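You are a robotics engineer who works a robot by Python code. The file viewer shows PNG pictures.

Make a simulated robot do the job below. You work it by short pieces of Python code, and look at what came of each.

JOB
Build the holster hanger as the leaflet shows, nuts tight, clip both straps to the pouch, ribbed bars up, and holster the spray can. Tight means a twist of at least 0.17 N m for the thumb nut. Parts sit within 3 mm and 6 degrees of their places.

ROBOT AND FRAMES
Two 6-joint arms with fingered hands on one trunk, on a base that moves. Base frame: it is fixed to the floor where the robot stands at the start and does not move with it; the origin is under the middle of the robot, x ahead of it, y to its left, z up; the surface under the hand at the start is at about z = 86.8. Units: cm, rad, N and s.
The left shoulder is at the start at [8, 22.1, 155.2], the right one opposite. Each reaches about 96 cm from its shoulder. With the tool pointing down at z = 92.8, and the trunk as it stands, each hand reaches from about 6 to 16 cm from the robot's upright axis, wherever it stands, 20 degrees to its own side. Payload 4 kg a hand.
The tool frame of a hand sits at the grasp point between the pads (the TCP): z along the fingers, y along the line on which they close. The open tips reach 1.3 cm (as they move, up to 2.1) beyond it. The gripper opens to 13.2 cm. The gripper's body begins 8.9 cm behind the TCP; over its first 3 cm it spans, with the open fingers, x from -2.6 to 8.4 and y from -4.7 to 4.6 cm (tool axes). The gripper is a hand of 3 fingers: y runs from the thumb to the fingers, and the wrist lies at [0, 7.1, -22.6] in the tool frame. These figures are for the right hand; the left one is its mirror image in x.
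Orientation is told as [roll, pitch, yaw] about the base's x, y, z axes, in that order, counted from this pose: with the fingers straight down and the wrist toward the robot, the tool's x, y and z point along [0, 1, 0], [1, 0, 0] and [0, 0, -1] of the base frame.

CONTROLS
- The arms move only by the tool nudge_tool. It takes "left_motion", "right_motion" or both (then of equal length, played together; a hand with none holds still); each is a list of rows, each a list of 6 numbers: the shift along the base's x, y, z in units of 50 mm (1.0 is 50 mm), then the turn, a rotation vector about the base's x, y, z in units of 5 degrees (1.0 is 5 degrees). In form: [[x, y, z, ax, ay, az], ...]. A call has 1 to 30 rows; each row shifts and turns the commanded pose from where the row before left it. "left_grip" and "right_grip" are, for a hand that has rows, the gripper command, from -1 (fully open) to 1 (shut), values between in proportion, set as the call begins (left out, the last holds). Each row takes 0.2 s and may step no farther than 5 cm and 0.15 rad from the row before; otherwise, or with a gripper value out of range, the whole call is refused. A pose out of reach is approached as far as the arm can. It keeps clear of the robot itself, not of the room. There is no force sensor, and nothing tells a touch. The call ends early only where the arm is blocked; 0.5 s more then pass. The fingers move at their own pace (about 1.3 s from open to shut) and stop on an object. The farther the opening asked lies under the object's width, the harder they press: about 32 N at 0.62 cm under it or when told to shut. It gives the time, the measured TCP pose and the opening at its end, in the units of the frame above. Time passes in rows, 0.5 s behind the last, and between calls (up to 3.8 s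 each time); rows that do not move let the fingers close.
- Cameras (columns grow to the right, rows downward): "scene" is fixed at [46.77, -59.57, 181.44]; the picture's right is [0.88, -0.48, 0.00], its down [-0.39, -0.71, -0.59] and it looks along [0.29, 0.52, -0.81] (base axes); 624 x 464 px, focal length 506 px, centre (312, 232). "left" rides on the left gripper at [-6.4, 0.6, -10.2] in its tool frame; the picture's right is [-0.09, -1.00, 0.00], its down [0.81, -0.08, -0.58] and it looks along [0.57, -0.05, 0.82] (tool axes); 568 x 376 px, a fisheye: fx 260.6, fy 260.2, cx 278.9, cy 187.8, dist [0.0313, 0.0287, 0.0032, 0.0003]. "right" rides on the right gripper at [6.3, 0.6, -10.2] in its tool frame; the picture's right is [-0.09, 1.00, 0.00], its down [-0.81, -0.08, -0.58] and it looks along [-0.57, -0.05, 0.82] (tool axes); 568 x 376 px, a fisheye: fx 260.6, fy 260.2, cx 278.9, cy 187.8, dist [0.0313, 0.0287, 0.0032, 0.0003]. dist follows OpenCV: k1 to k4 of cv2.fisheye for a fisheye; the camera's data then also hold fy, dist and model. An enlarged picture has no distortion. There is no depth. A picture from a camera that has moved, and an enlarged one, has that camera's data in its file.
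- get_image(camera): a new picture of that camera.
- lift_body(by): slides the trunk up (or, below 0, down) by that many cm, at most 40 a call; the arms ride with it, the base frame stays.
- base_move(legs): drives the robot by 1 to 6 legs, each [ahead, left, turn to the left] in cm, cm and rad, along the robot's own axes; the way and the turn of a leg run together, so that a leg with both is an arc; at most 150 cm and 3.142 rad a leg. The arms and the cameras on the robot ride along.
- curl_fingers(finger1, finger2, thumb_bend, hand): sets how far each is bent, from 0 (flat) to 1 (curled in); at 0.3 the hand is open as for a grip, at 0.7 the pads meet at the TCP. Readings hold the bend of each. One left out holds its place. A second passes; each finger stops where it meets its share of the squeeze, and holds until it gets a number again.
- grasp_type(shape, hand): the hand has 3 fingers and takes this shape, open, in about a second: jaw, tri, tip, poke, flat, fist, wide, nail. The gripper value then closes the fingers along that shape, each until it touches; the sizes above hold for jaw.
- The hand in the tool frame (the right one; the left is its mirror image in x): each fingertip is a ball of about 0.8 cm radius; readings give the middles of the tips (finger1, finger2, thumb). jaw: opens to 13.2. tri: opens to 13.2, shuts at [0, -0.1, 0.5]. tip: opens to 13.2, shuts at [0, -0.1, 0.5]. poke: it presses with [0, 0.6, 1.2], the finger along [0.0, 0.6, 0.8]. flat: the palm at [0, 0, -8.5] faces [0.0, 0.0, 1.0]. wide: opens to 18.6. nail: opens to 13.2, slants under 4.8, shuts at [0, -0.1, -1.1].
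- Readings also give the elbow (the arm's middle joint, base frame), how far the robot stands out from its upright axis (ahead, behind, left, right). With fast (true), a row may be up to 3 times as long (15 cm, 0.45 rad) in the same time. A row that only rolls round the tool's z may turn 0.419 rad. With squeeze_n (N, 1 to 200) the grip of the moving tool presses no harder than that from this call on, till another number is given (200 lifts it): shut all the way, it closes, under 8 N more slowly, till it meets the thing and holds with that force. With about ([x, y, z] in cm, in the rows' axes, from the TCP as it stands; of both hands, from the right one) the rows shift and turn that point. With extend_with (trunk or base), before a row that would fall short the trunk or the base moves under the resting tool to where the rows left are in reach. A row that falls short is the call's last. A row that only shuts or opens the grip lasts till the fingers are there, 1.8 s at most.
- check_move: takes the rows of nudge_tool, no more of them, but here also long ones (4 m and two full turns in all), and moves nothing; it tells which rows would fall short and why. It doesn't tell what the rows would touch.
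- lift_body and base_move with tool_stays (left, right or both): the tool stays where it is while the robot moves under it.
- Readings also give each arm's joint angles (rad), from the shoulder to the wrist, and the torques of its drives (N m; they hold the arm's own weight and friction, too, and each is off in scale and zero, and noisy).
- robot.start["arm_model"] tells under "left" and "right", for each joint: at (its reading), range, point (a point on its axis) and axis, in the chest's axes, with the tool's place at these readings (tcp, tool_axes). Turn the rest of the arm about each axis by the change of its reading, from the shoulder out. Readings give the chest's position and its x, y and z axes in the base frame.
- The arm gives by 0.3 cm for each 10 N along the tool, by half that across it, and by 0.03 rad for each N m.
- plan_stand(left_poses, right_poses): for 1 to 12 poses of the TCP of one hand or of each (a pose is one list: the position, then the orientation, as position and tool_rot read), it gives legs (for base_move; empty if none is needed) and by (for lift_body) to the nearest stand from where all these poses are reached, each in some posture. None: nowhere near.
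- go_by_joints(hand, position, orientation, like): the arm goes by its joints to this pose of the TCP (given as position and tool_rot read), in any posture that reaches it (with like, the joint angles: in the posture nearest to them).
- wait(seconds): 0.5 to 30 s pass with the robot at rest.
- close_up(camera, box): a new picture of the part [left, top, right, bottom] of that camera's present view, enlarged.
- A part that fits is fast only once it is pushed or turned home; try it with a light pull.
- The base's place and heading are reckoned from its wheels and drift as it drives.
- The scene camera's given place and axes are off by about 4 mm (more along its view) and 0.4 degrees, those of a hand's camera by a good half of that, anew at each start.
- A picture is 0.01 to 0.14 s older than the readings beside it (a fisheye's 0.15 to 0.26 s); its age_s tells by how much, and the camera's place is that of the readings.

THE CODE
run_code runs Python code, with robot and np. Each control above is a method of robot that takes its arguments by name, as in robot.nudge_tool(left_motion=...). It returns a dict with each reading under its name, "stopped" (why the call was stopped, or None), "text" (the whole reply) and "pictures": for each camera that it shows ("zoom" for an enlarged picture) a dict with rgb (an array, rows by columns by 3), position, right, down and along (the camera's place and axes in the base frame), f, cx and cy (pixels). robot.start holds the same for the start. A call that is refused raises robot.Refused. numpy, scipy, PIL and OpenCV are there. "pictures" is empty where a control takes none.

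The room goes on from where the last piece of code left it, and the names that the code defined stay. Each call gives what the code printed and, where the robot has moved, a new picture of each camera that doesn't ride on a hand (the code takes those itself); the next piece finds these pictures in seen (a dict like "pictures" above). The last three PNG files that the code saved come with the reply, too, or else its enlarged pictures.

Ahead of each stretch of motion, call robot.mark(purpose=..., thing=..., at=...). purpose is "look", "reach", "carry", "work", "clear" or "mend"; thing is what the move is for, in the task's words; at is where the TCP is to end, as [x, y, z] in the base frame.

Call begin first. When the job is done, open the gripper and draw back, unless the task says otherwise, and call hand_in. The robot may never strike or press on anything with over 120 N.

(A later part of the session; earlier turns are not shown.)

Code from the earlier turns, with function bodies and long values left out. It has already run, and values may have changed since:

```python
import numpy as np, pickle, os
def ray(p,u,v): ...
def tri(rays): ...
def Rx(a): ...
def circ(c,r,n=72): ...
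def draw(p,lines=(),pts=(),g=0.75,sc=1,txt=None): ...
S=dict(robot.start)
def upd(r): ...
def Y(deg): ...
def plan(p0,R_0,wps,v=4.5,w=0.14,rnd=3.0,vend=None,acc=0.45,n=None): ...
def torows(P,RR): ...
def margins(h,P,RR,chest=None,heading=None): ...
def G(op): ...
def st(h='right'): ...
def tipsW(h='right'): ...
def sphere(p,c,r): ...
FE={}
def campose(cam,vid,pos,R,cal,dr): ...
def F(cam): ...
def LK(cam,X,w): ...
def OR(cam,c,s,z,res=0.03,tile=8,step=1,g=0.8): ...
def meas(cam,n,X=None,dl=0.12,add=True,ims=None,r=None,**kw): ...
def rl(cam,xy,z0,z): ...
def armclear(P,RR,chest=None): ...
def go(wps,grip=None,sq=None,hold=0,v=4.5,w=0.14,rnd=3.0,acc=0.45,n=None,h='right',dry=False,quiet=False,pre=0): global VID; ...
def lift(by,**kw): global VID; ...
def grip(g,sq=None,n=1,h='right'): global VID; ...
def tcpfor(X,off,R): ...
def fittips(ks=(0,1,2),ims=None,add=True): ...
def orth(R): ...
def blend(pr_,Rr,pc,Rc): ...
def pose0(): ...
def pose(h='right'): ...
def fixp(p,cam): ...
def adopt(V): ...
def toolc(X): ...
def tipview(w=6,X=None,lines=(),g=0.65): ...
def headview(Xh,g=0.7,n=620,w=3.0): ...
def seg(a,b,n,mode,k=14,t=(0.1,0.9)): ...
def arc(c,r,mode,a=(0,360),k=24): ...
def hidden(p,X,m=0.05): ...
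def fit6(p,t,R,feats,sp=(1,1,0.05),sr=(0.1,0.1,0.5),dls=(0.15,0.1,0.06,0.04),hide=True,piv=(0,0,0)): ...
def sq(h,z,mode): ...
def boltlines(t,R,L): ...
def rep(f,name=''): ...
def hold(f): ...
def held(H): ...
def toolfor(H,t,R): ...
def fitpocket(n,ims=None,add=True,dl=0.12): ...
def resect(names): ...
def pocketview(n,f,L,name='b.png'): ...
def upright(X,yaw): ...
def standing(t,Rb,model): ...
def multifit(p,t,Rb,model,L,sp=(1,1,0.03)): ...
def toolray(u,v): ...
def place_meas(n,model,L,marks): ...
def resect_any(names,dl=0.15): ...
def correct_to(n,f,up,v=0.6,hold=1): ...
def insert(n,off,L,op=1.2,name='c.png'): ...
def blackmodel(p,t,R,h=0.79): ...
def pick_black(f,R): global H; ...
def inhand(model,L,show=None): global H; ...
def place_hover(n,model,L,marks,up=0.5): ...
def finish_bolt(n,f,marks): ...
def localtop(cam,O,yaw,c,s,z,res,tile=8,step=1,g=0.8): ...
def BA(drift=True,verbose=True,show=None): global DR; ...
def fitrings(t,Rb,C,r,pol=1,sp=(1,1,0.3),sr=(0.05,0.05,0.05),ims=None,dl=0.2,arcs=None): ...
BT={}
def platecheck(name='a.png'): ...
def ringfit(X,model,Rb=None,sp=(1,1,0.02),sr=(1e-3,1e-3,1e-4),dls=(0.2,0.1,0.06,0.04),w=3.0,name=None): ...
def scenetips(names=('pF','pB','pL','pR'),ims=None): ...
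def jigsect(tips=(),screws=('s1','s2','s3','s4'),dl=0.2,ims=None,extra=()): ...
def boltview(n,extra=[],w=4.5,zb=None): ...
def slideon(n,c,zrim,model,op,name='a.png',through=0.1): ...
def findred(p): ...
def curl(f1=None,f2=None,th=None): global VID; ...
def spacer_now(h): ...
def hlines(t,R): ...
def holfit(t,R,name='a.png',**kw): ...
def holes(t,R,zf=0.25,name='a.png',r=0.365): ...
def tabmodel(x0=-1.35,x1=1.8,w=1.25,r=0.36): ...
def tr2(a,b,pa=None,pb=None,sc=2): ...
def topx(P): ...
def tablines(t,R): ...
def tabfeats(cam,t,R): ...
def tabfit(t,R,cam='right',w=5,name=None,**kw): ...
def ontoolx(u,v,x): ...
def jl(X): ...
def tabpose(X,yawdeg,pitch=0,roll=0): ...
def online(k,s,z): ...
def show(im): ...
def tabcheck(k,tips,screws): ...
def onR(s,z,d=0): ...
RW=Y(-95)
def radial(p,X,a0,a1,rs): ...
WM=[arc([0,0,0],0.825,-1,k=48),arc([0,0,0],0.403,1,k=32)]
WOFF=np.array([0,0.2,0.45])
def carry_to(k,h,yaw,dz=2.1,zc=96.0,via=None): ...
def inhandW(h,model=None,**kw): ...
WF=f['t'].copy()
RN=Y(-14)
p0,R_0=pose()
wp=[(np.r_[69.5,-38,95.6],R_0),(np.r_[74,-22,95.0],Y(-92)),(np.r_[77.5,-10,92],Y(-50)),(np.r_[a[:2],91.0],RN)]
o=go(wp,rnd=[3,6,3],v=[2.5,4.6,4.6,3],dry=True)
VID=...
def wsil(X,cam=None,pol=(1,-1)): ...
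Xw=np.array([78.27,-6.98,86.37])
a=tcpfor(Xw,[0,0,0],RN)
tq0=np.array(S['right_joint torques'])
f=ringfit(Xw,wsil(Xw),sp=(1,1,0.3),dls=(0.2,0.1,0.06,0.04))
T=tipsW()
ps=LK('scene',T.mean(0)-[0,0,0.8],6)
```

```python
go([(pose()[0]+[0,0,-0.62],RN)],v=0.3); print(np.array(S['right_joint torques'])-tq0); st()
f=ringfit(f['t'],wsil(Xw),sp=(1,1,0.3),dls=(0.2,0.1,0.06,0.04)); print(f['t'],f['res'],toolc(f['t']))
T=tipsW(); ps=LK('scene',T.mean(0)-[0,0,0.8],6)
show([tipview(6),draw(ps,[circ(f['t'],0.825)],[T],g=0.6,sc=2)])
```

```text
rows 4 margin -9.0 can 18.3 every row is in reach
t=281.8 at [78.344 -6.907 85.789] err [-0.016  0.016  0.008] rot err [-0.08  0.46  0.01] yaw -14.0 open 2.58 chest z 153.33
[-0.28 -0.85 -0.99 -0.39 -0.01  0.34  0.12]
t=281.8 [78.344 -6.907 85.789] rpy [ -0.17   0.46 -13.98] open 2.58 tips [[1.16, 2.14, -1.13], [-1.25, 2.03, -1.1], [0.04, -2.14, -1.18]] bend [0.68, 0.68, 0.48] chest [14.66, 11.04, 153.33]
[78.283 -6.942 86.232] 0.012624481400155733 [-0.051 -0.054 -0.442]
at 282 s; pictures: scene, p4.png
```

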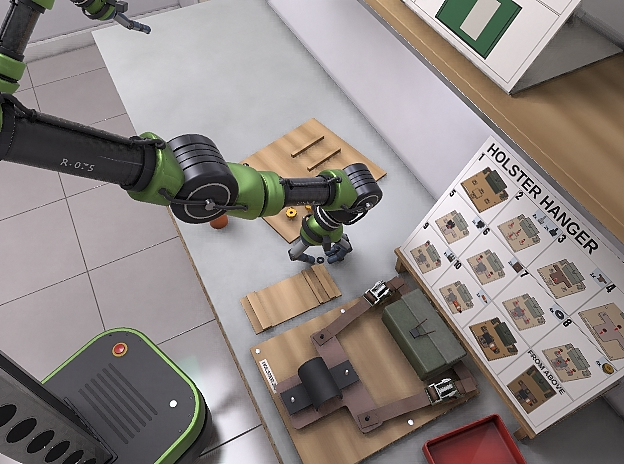

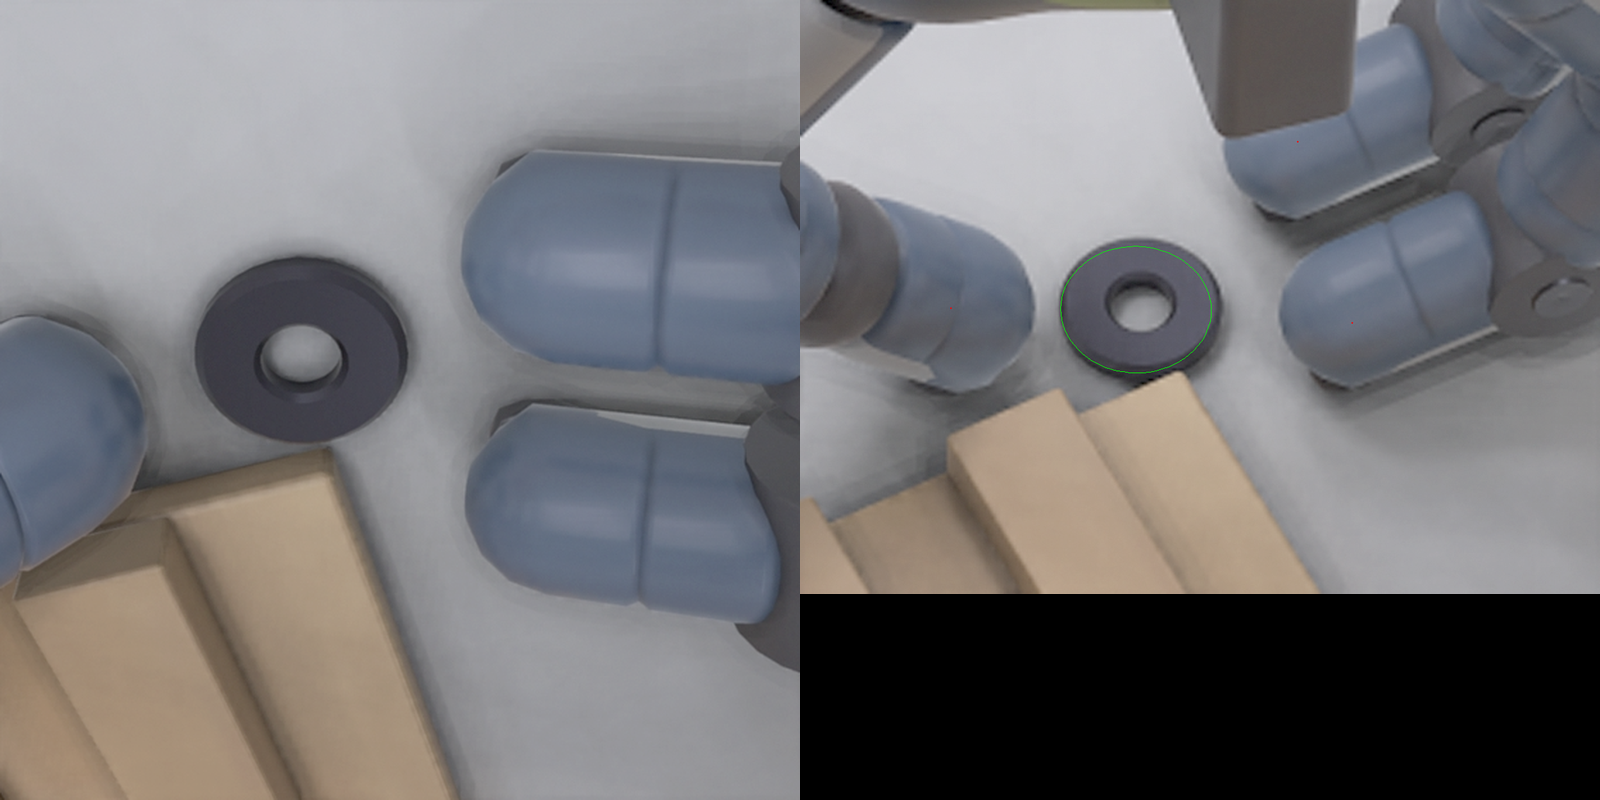

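```python
go([(pose()[0]+[0,0,-0.17],RN)],v=0.3); print(np.array(S['right_joint torques'])-tq0); st()
grip(1,sq=4,n=1)
T=tipsW(); ps=LK('scene',T.mean(0)-[0,0,0.8],6)
show([tipview(6),draw(ps,[],[T],g=0.6,sc=2)])
```

```text
rows 2 margin -9 can 99 every row is in reach
t=282.6 at [78.36  -6.926 85.843] err [ 0.016 -0.019  0.223] rot err [ 0.09  0.12 -0.08] yaw -14.1 open 2.64 chest z 153.37
[ 0.14 -2.45 -0.63 -0.46 -0.07  1.    0.2 ]
t=282.6 [78.36  -6.926 85.843] rpy [  0.06   0.11 -14.04] open 2.64 tips [[1.16, 2.14, -1.13], [-1.25, 2.03, -1.1], [0.04, -2.14, -1.18]] bend [0.68, 0.68, 0.48] chest [14.57, 11.01, 153.37]
t=284.1 [78.396 -6.968 85.707] rpy [  0.17   0.   -14.04] open 0.59 tips [[1.29, 0.76, -1.04], [-1.19, 1.04, -1.12], [0.1, -1.16, -1.34]] bend [0.74, 0.74, 0.55] chest [14.8, 11.07, 153.21]
at 284 s; pictures: scene, p5.png
```

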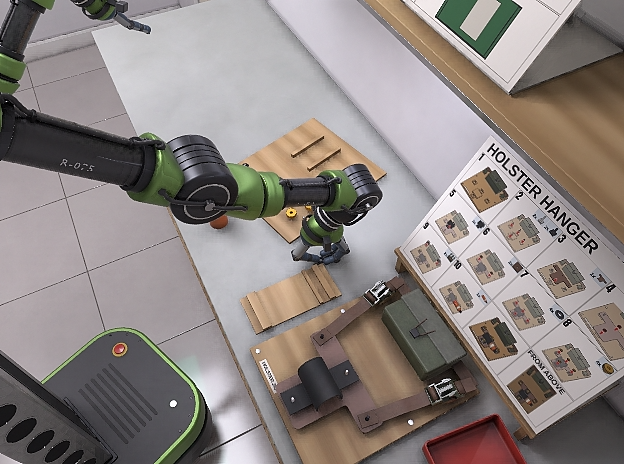

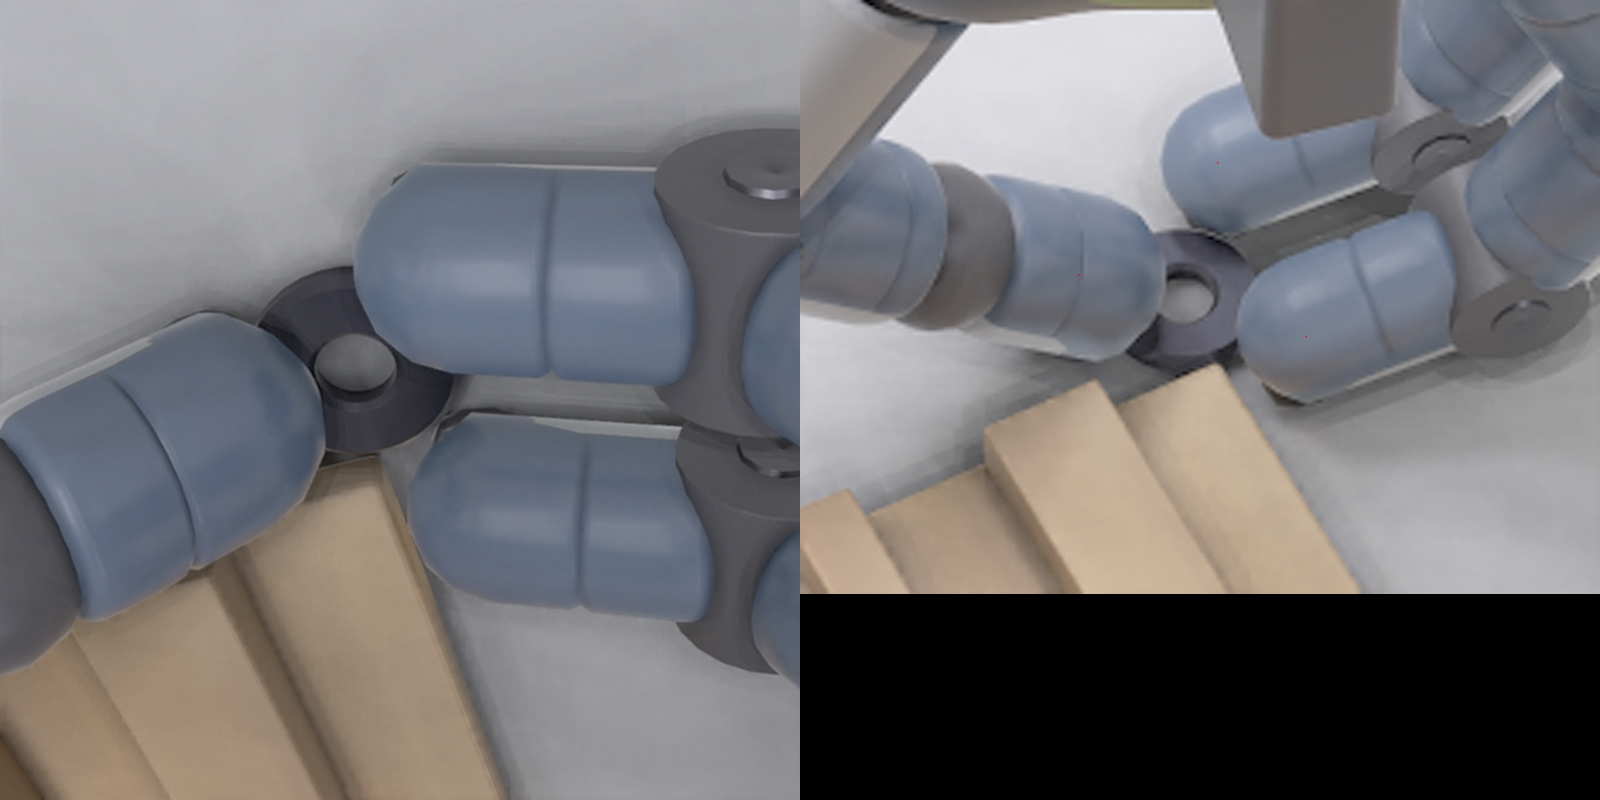

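```python
go([(pose()[0]+[0,0,1.4],RN)],v=0.6,hold=1); st()
T=tipsW(); ps=LK('scene',T.mean(0)-[0,0,0.8],6)
show([tipview(6),draw(ps,[],[T],g=0.6,sc=2)])
```

```text
rows 5 margin -9.0 can 18.4 every row is in reach
t=285.2 at [78.29  -6.925 86.982] err [-0.106  0.042 -0.125] rot err [ 0.09 -0.18 -0.06] yaw -14.1 open 0.41 chest z 153.21
t=285.2 [78.29  -6.925 86.982] rpy [  0.23  -0.17 -14.09] open 0.41 tips [[1.18, 0.67, -1.11], [-1.17, 0.83, -1.08], [0.1, -1.16, -1.34]] bend [0.75, 0.74, 0.55] chest [14.84, 11.04, 153.21]
at 285 s; pictures: scene, p6.png
```

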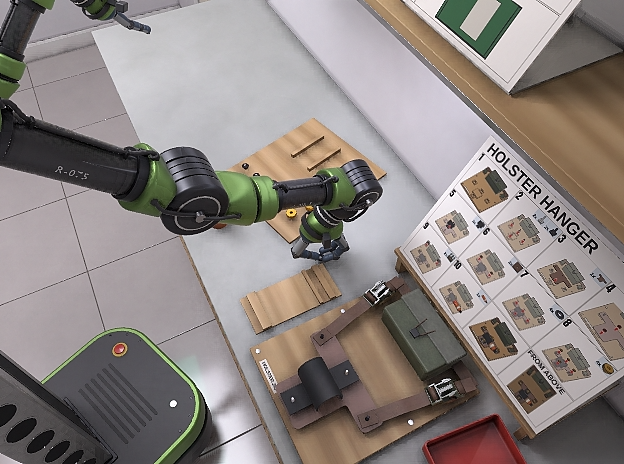

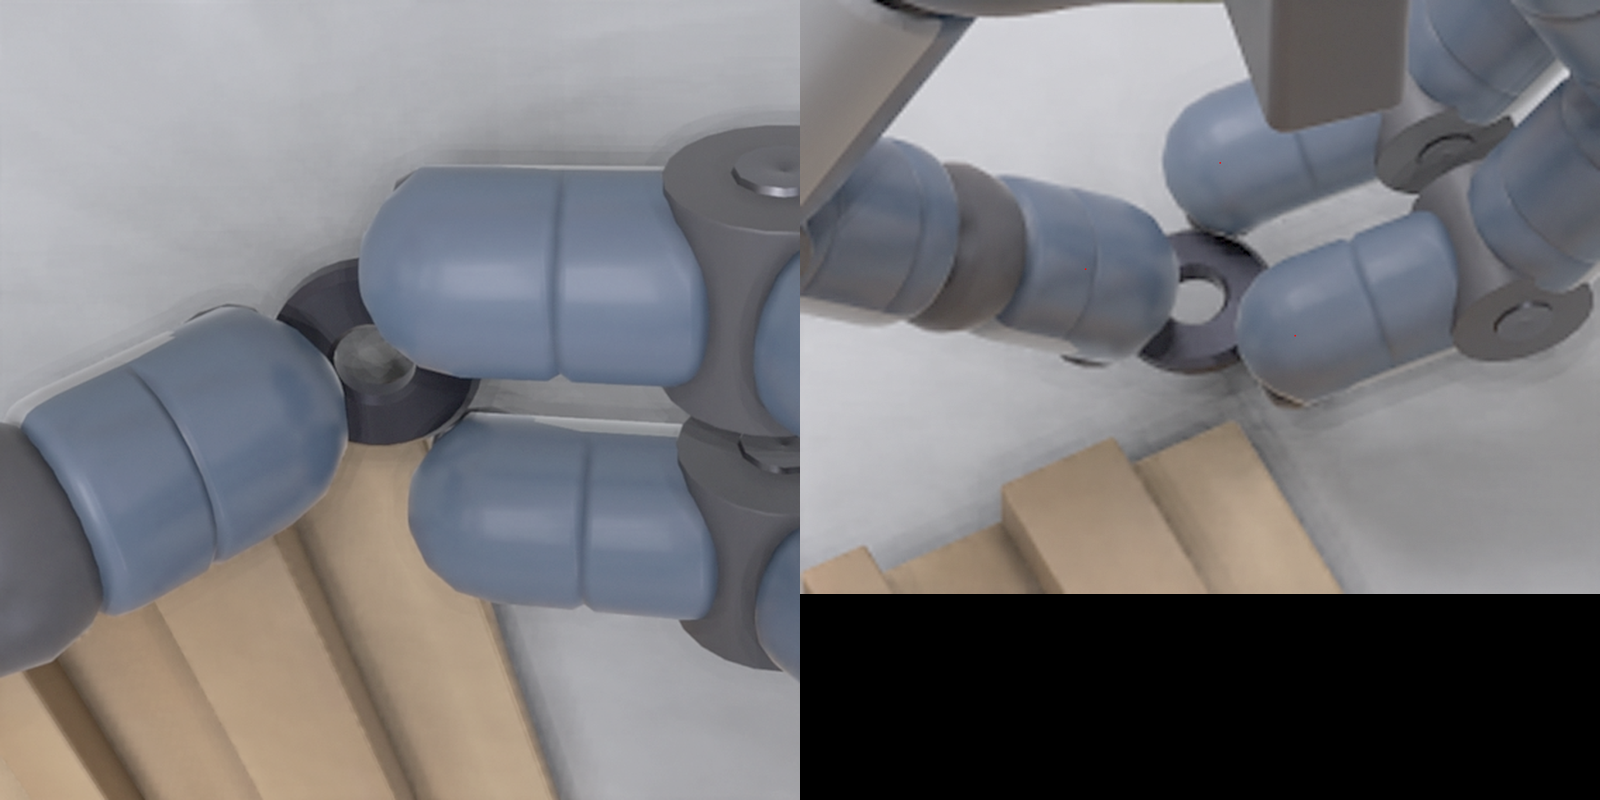

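```python
upd(robot.wait(seconds=1.0)); VID+=1; st()
T=tipsW(); ps=LK('scene',T.mean(0)-[0,0,0.8],5); ph=LK('right',T.mean(0)-[0,0,0.8],3.5)
show([draw(ph,g=0.55),draw(ps,[],[T],g=0.55,sc=2)])
```

```text
t=286.2 [78.287 -6.93  86.982] rpy [  0.23  -0.17 -14.09] open 0.41 tips [[1.18, 0.67, -1.11], [-1.17, 0.83, -1.08], [0.1, -1.16, -1.34]] bend [0.75, 0.74, 0.55] chest [14.79, 10.97, 153.2]
at 286 s; pictures: scene, p7.png
```

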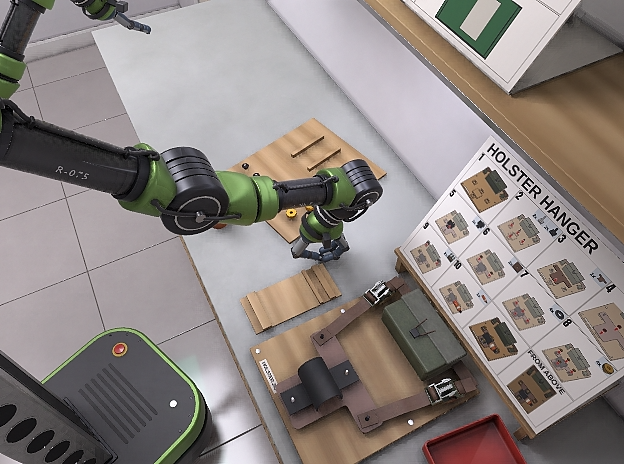

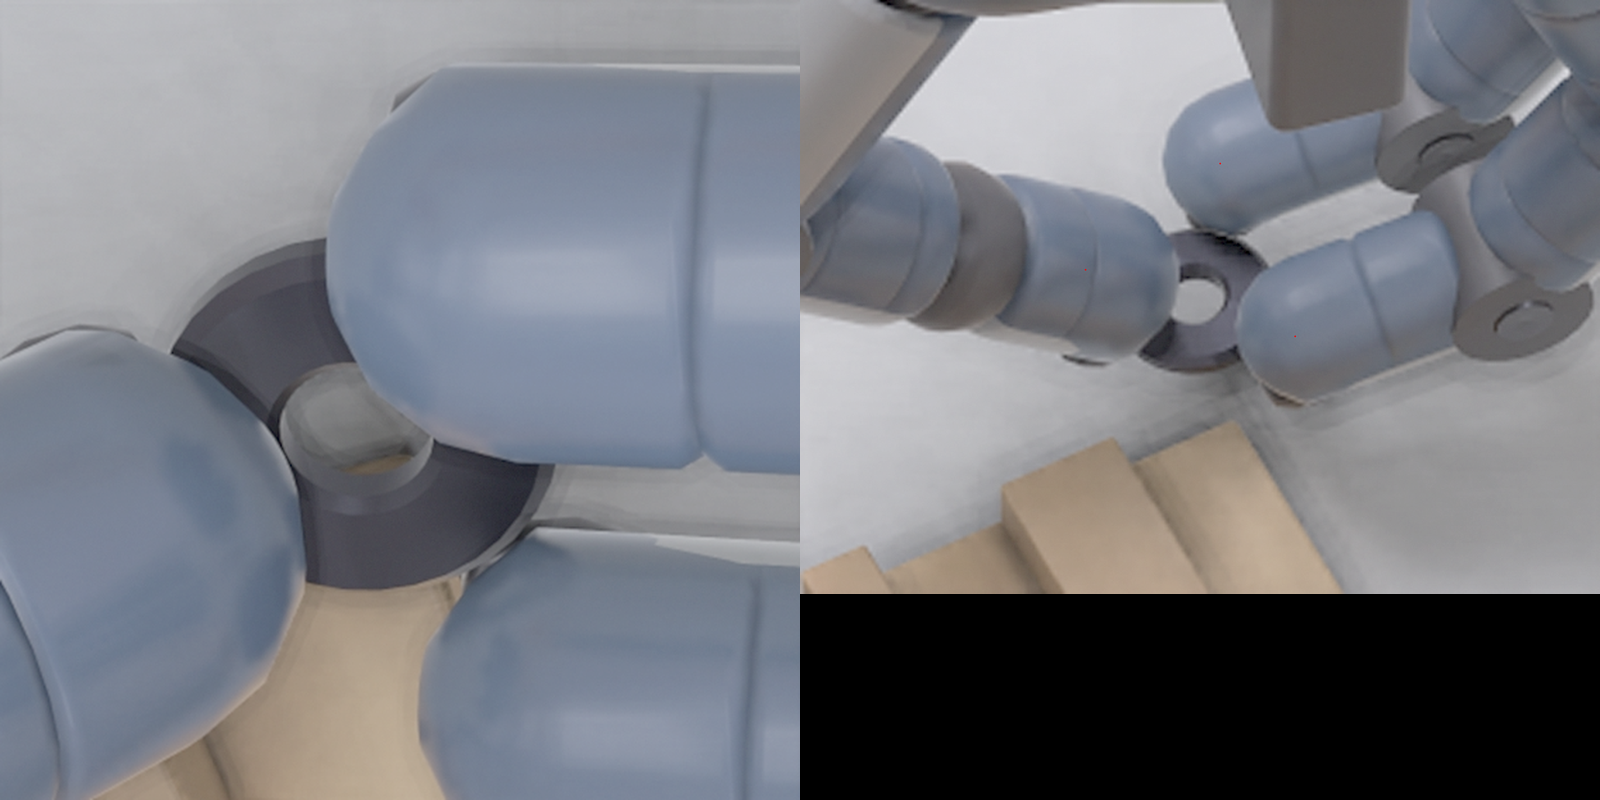

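```python
X,e=tri([ray(ps,(1197-800)*624/800,291*624/800),ray(ph,357*568/800,438*568/800)]); print(X,e,toolc(X))
f=fit6(ph,X,np.eye(3),wsil(X,pol=(0,0))[:2]+[arc([0,0,0],0.403,0,k=24)],sp=(0.1,0.1,0.05),sr=(0.05,0.05,1e-4),dls=(0.08,0.05,0.04)); rep(f); print(toolc(f['t']))
show([draw(ph,[circ(f['t'],0.825),circ(f['t'],0.403)],[f['E']],g=0.55),draw(ps,[circ(f['t'],0.825),circ(f['t'],0.403)],g=0.55,sc=2)])
hW=toolc(f['t']); Rk=Y(-105); a=tcpfor(BT['pL']+[0,0,1.0],hW,Rk)
wp=[(np.r_[77.5,-8,89.0],Y(-22)),(np.r_[72,-16,91.0],Y(-80)),(a+[0,0,1.0],Rk),(a,Rk)]
o=go(wp,v=[1.2,2.5,2.5,0.6],w=0.11,rnd=[1.5,3,0.8],dry=True); print(o[2].round(2))
```

```text
[78.277 -6.936 87.585] [0.06971236797401126, 0.06971236797402099] [-0.007 -0.006 -0.602]
 [78.247 -6.91  87.583] tilt [0.3 0.2] yaw 0.0 sd [0.036 0.033 0.047] [1.9 2.7 0. ] res 0.010 n 19
[ 0.011 -0.042 -0.601]
rows 19 margin -0.01 can 18.3 right hand would fall short: row 4 (row 4: joint 5 at its end (1 is at the shoulder); short by 0.6 cm and 0.052 rad; another posture of the arm reaches the last pose; with extend_with the robot looks for a place from which the rows are in reach)
[ 0.12  0.09  0.05  0.   -0.01 -0.01 -0.01 -0.    0.01  0.03  0.05  0.08  0.11  0.13  0.16  0.18  0.21  0.23  0.24  0.25]
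at 286 s; pictures: scene, p8.png
```

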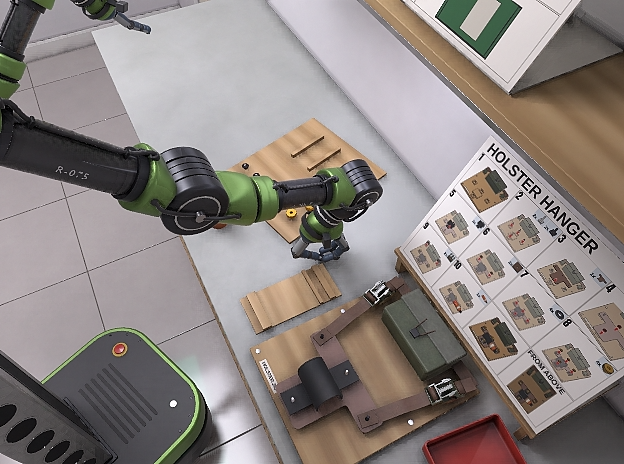

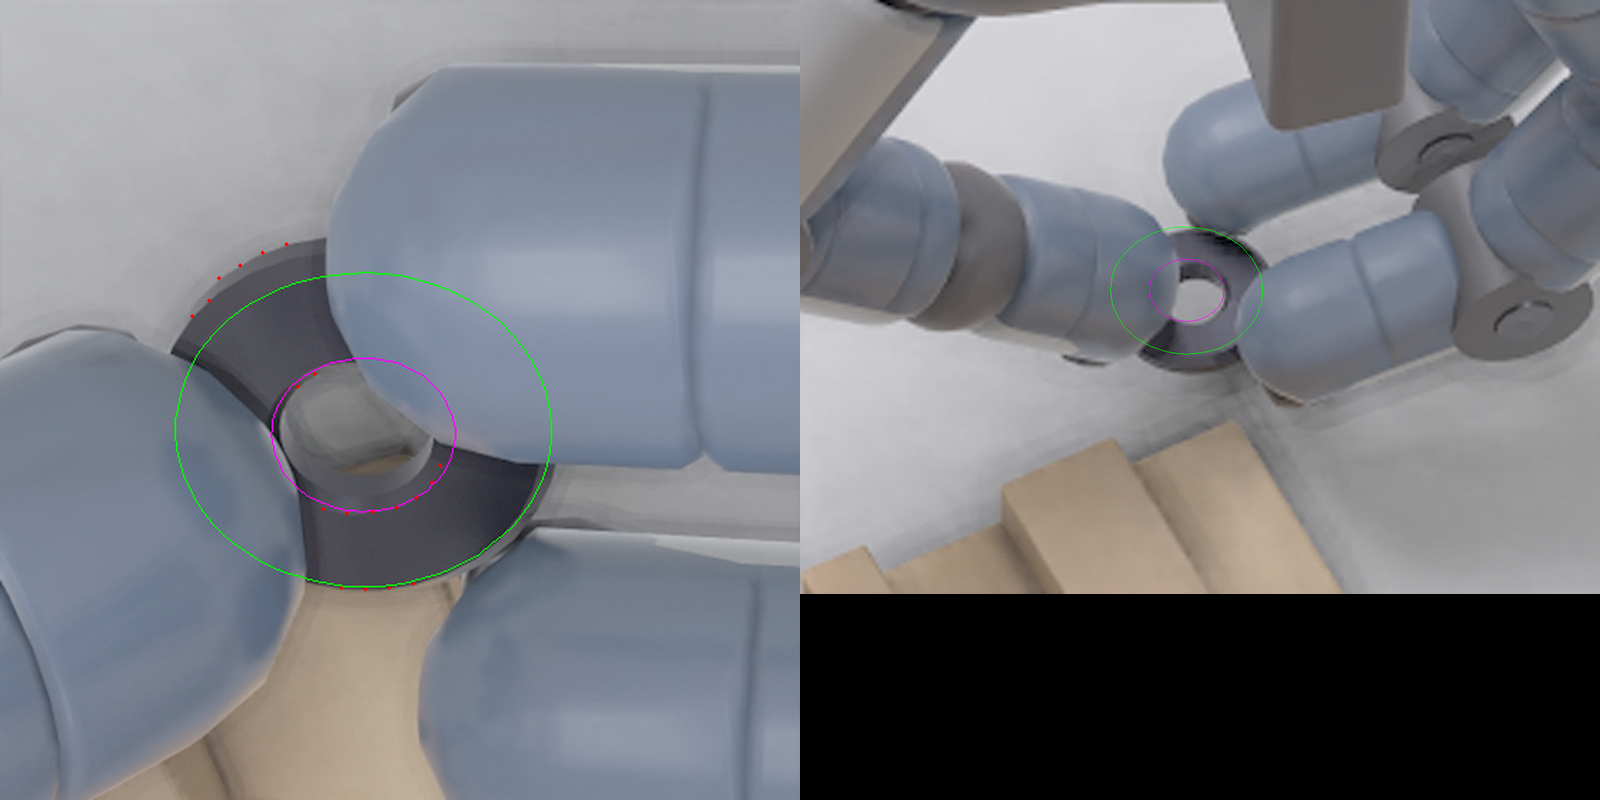

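```python
hW=np.array([0.0,-0.07,-0.56]); a=tcpfor(BT['pL']+[0,0,1.0],hW,Rk)
robot.mark(purpose='carry',thing='washer',at=np.r_[BT['pL'][:2],89.3].round(1).tolist())
lift(2.3)
wp=[(np.r_[72,-15,91.0],Y(-78)),(a+[0,0,1.0],Rk),(a,Rk)]
go(wp,v=[2.5,2.5,0.6],w=0.11,rnd=[3,0.8],hold=1); st()
ims=[]; jigsect(tips=('pR','pB','pF'),ims=ims)
p1,R1=pose(); t=p1+R1@hW; print('off',t-BT['pL'])
show([draw(LK('right',t,3.5),[circ(t,0.825),circ(t,0.403),circ(BT['pL'],0.199)],g=0.55),draw(LK('scene',t,5),[circ(t,0.825),circ(t,0.403),circ(BT['pL'],0.199)],g=0.55,sc=2)])
```

```text
t=287.4 [78.317 -6.898 89.255] rpy [  0.23  -0.17 -14.09] open 0.37 tips [[1.12, 0.77, -0.99], [-1.17, 0.83, -1.08], [0.01, -1.08, -1.27]] bend [0.74, 0.74, 0.56] chest [14.73, 10.99, 155.44]
rows 19 margin 0.06 can 18.3 every row is in reach
t=291.4 at [ 68.634 -24.304  90.64 ] err [0.063 0.016 0.146] rot err [ 0.12  0.33 -0.04] yaw -105.0 open 0.34 chest z 155.35
t=291.4 [ 68.634 -24.304  90.64 ] rpy [  -0.34   -0.06 -105.08] open 0.34 tips [[1.29, 0.8, -1.14], [-1.23, 0.88, -1.16], [0.01, -1.08, -1.27]] bend [0.74, 0.74, 0.56] chest [14.69, 10.96, 155.35]
   pB [-0.011 -0.004] res 0.001
   pF [-0.007  0.001] res 0.009
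   s1 [ 0.03  -0.011] res 0.011
   s2 [0.002 0.002] res 0.003
   s4 [0.033 0.01 ] res 0.008
jigsect [-0.033 -0.031  0.069] [-0.07  0.1  -0.05] res [0.014 0.006 0.011]
off [ 0.034 -0.016  1.215]
at 291 s; pictures: scene, p9.png
```

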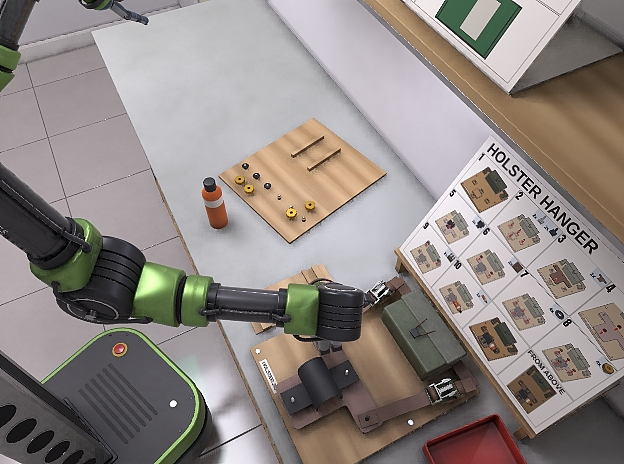

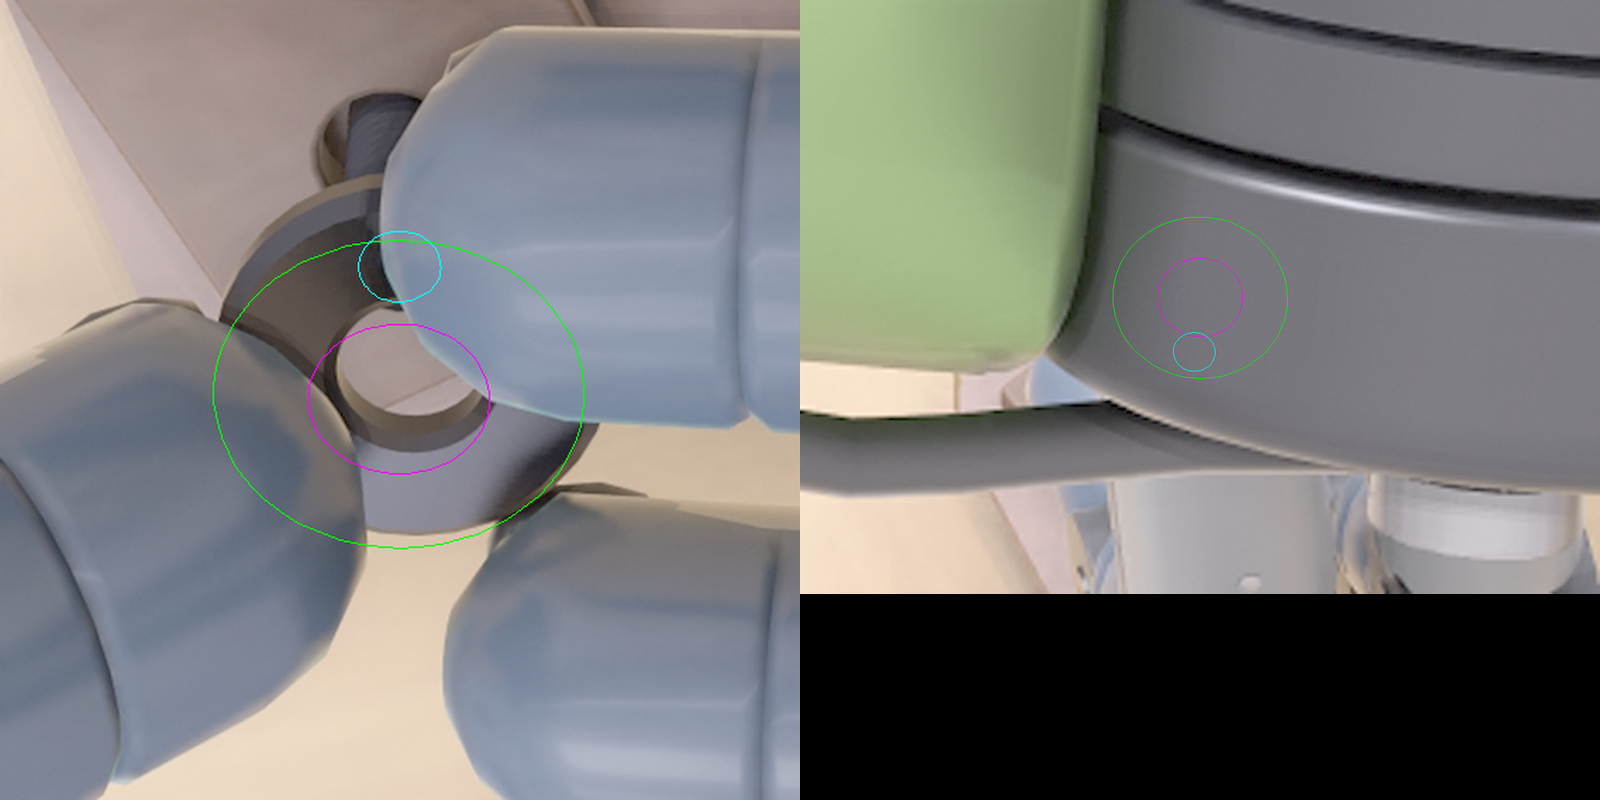

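```python
ph=LK('right',t,3.0); R1=pose()[1]; cam=ph['position']; a_=np.degrees(np.arctan2(cam[1]-t[1],cam[0]-t[0]))
t0=t+R1@[0.05,0.075,0.08]
mod=[arc([0,0,0],0.403,0,a=(a_+130,a_+250),k=14),arc([0,0,0],0.403,0,a=(a_+10,a_+80),k=8),arc([0,0,0],0.825,0,a=(a_+10,a_+55),k=8),arc([0,0,-0.07],0.9,0,a=(a_+165,a_+260),k=14)]
f=fit6(ph,t0,np.eye(3),mod,sp=(0.1,0.1,0.07),sr=(0.15,0.15,1e-4),dls=(0.04,0.035,0.03),hide=False); rep(f); print(toolc(f['t']),'off',f['t']-BT['pL'])
show(draw(ph,[circ([0,0,0],r_)@f['R'].T+f['t'] for r_ in(0.825,0.403)]+[circ(BT['pL'],0.199),circ(np.r_[BT['pL'][:2],88.95],0.29)],[f['E']],g=0.55,sc=1.6))
```

```text
[ 68.676 -24.351  91.183] tilt [1.6 3.1] yaw 0.0 sd [0.039 0.025 0.062] [3.3 1.2 0. ] res 0.002 n 44
[ 0.073 -0.004 -0.474] off [ 0.087 -0.099  1.128]
at 291 s; pictures: p10.png
```

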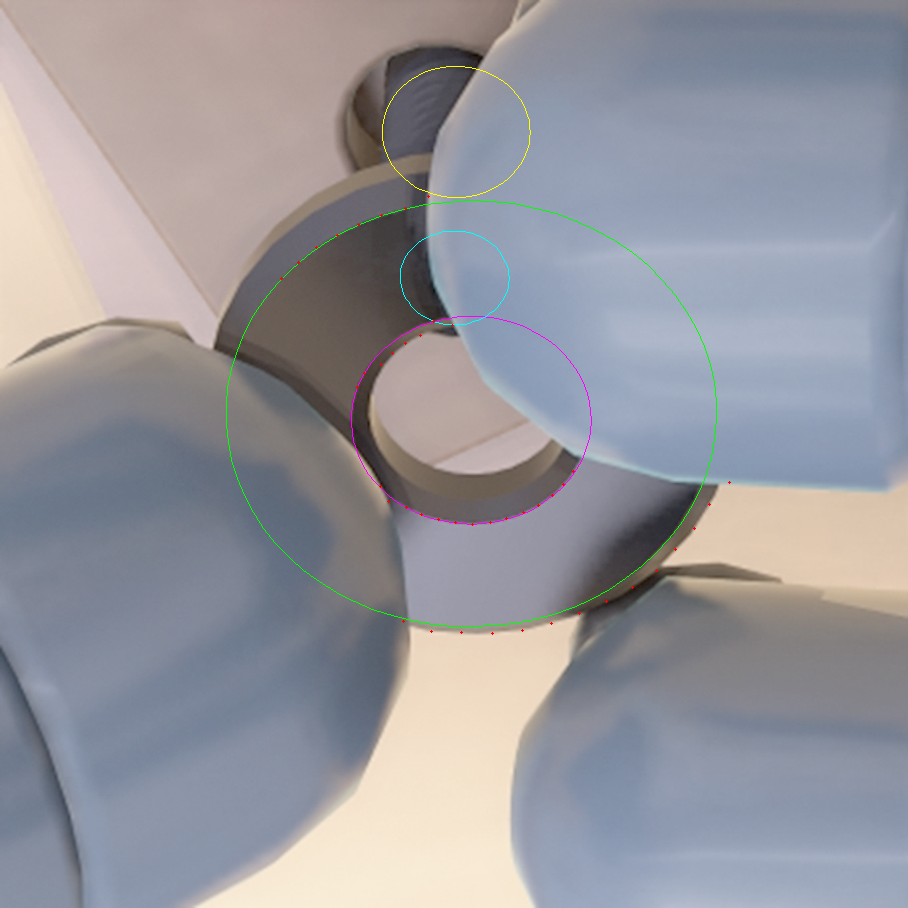

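```python
hW=toolc(f['t']); fR=f['R']
go([(pose()[0]+[-0.07,0.08,-0.7],pose()[1])],v=0.4,hold=1)
jigsect(tips=('pB',),screws=('s2',)); p1,R1=pose(); t=p1+R1@hW; print('off',t-BT['pL']); st()
show(draw(LK('right',t,3.0),[circ(t,0.825),circ(t,0.403),circ(t-[0,0,0.2],0.345),circ(BT['pL'],0.199)],g=0.55,sc=1.6))
```

```text
rows 5 margin 0.29 can 30.8 every row is in reach
t=292.9 at [ 68.516 -24.355  89.876] err [-0.015 -0.101 -0.134] rot err [ 0.05 -0.08  0.11] yaw -105.0 open 0.34 chest z 155.35
   pB [ 0.    -0.002] res 0.001
   s2 [ 0.002 -0.003] res 0.003
jigsect [-0.022  0.073 -0.015] [ 0.01 -0.    0.01] res [0.003 0.002]
off [-0.022 -0.047  0.279]
t=292.9 [ 68.493 -24.282  89.861] rpy [  -0.34   -0.06 -105.02] open 0.34 tips [[1.29, 0.8, -1.14], [-1.23, 0.88, -1.16], [0.01, -1.08, -1.27]] bend [0.74, 0.74, 0.56] chest [14.67, 10.96, 155.35]
at 293 s; pictures: scene, p11.png
```

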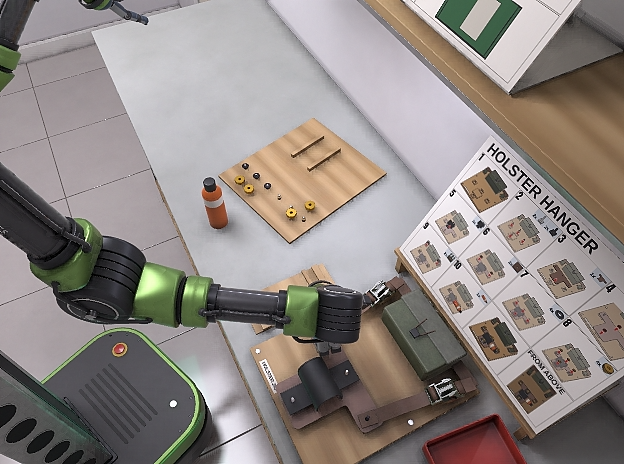

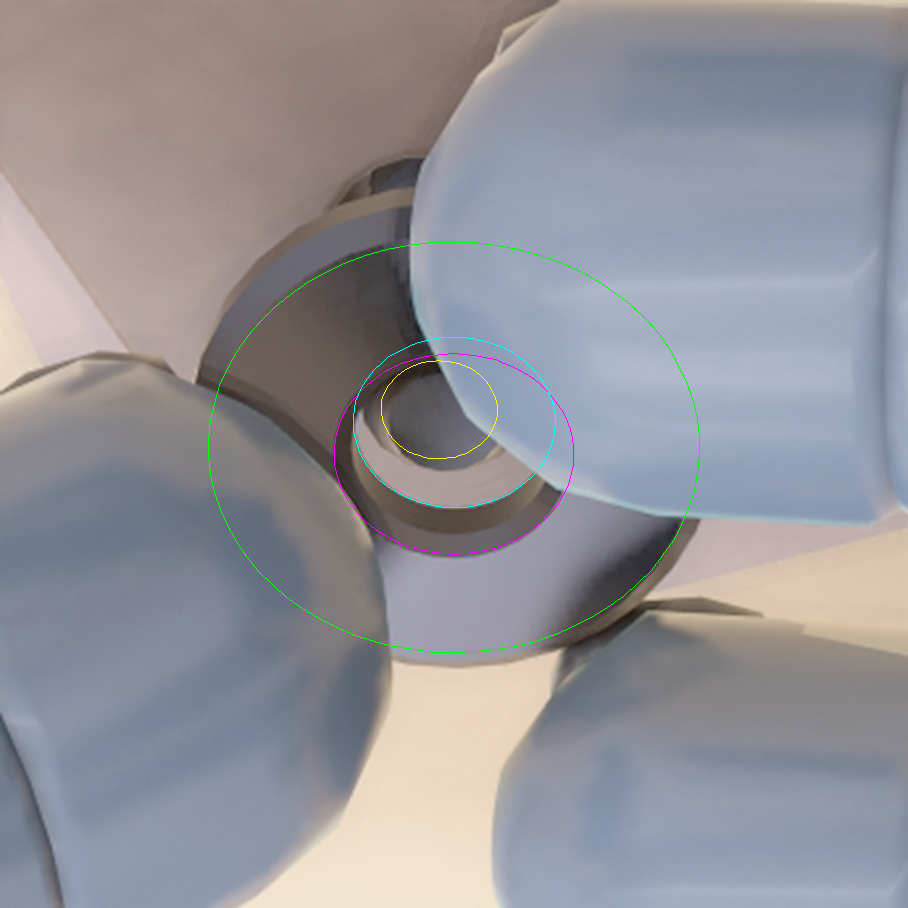

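```python
go([(pose()[0]+[0,0.02,-0.52],pose()[1])],v=0.3); i0=tipview(4)
robot.mark(purpose='clear',thing='washer',at=(pose()[0]+[0,0,4]).round(1).tolist())
grip(G(2.8),sq=200)
show([i0,tipview(5,X=BT['pL']-[0,0,0.5])])
```

```text
rows 4 margin 0.31 can 30.8 every row is in reach
t=293.9 at [ 68.574 -24.282  89.392] err [ 0.08  -0.02   0.051] rot err [ 0.03 -0.   -0.03] yaw -105.0 open 0.34 chest z 155.35
t=295.1 [ 68.577 -24.274  89.377] rpy [  -0.34    0.06 -104.85] open 2.73 tips [[1.21, 2.2, -1.02], [-1.26, 2.19, -1.17], [-0.01, -2.18, -1.15]] bend [0.67, 0.67, 0.48] chest [14.68, 10.96, 155.35]
at 295 s; pictures: scene, p0.png
```

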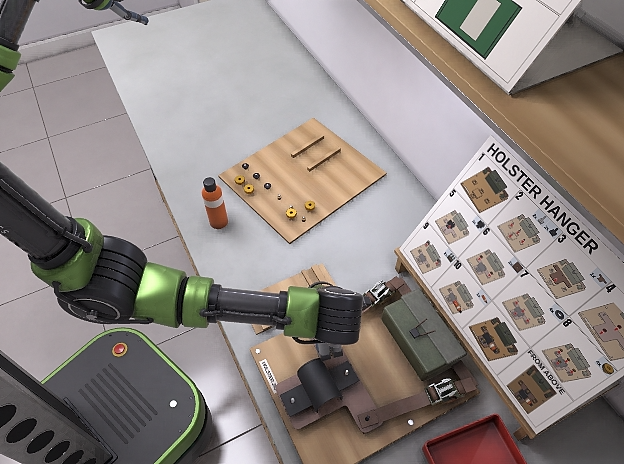

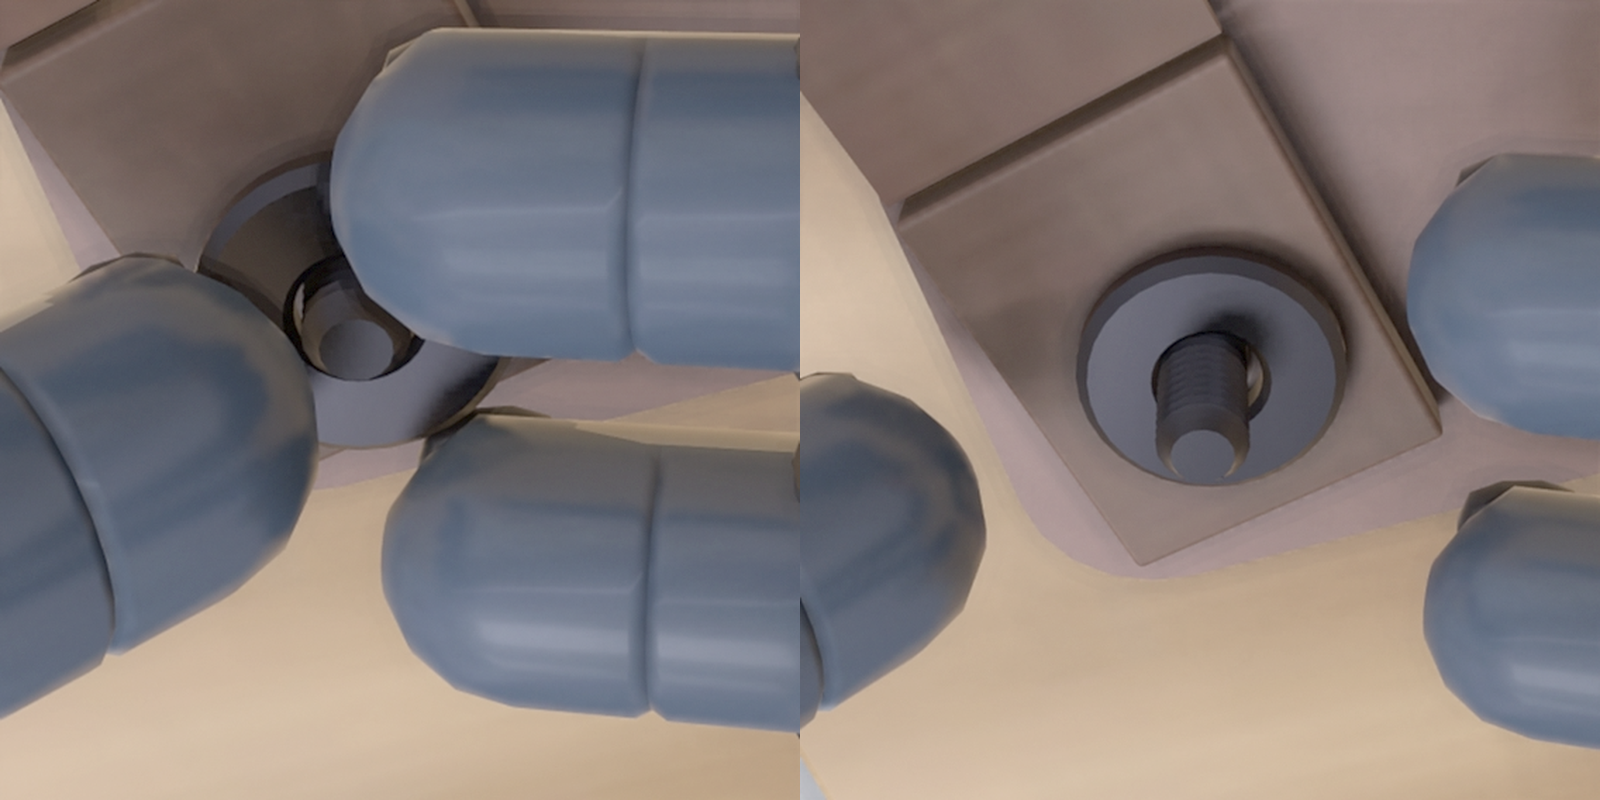

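```python
def wfit(X,sp=(1,1,0.1),sr=(1e-3,1e-3,1e-4),dls=(0.15,0.08,0.04,0.03)):
    X=np.array(X,float); fs=[ringfit(X,m,sp=sp,sr=sr,dls=dls) for m in(WM,wsil(X),[arc([0,0,0],0.825,0,k=48),arc([0,0,0],0.403,0,k=32)])]
    return min(fs,key=lambda f:f['res'])
def washer_down(Xw):
    f=wfit(Xw); print('hover',f['t'],'res %.4f'%f['res'],toolc(f['t'])); assert f['res']<0.006
    a=tcpfor(f['t'],WOFF,RW)
    go([(a+[0,0,0.9],RW),(a,RW)],v=[0.9,0.6],rnd=0.3,hold=1)
    f=wfit(f['t'],sp=(1,1,0.3)); print('down',f['t'],'res %.4f'%f['res'],toolc(f['t'])); return f
def washer_take(f,k):
    grip(G(0.62),sq=6,n=4)
    f=wfit(f['t'],sp=(1,1,0.1),sr=(0.05,0.05,1e-4)); h0=toolc(f['t']); print('closed',h0,'res %.4f'%f['res']); i0=tipview(5)
    robot.mark(purpose='carry',thing='washer',at=np.r_[BT[k][:2],BT[k][2]+0.3].round(1).tolist())
    p0,R_0=pose(); go([(p0+[0,0,1.3],R_0)],v=0.6,hold=1); st()
    p1,R1=pose(); f=wfit(p1+R1@h0,sp=(1,1,0.1),sr=(0.1,0.1,1e-4)); rep(f); print('lifted',toolc(f['t']))
    show([i0,tipview(5),f['im']]); return toolc(f['t'])
WOFF=np.array([0,0.2,0.4])
Xw=np.r_[FE['w3'][:2],87.78]; a=tcpfor(Xw,WOFF,RW)
robot.mark(purpose='reach',thing='washer',at=a.round(1).tolist())
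p0,R_0=pose()
go([(p0+[0.3,0.5,3.8],R_0),(np.r_[a[:2],92.5],RW)],rnd=2.2,v=[2,4.6])
upd(robot.grasp_type(shape='tri',hand='right')); VID+=1
go([(a+[0,0,1.7],RW)],grip=G(2.4),sq=200,n=6,hold=2); st()
f=washer_down(Xw)
if np.linalg.norm(toolc(f['t'])-WOFF)<0.25: hW=washer_take(f,'pR')
else: show([tipview(6),f['im']])
```

```text
rows 13 margin 0.26 can 6.8 every row is in reach
t=298.7 at [77.339 17.849 92.434] err [-0.136  0.059 -0.066] rot err [-0.07  0.05 -0.21] yaw -95.2 open 2.73 chest z 155.55
rows 8 margin 0.79 can 7.2 every row is in reach
t=301.9 at [77.533 17.677 89.897] err [ 0.058 -0.112  0.017] rot err [-0.09  0.08 -0.19] yaw -95.2 open 2.17 chest z 155.55
t=301.9 [77.533 17.677 89.897] rpy [  0.    -0.11 -95.17] open 2.17 tips [[1.2, 1.76, 0.46], [-1.17, 1.67, 0.36], [0.0, -1.54, 0.18]] bend [0.65, 0.65, 0.64] chest [14.69, 11.2, 155.55]
hover [77.329 17.493 87.816] res 0.0020 [-0.184  0.199  2.082]
rows 6 margin 0.86 can 6.6 every row is in reach
t=303.5 at [77.352 17.869 88.218] err [0.006 0.177 0.002] rot err [0.26 0.04 0.35] yaw -94.7 open 2.36 chest z 155.55
down [77.371 17.588 87.735] res 0.0015 [0.043 0.281 0.482]
t=304.9 [77.419 17.821 88.226] rpy [  0.11   0.23 -94.65] open 1.19 tips [[1.24, 1.35, 0.51], [-1.15, 1.42, 0.49], [-0.06, -1.16, 0.3]] bend [0.67, 0.67, 0.67] chest [14.68, 11.18, 155.54]
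closed [-0.106  0.318  0.462] res 0.0023
rows 5 margin 0.87 can 6.7 every row is in reach
t=306.1 at [77.345 17.791 89.408] err [-0.075 -0.03  -0.118] rot err [-0.02 -0.03 -0.03] yaw -94.7 open 1.03 chest z 155.55
t=306.1 [77.345 17.791 89.408] rpy [  0.11   0.23 -94.65] open 1.03 tips [[1.24, 1.35, 0.51], [-1.2, 1.5, 0.56], [-0.02, -1.35, 0.32]] bend [0.67, 0.66, 0.67] chest [14.68, 11.2, 155.55]
 [77.23  17.498 88.928] tilt [-0.8 -0.2] yaw 0.0 sd [0.045 0.008 0.075] [1.8 1.4 0. ] res 0.002 n 69
lifted [-0.091  0.304  0.478]
at 306 s; pictures: scene, p1.png
```

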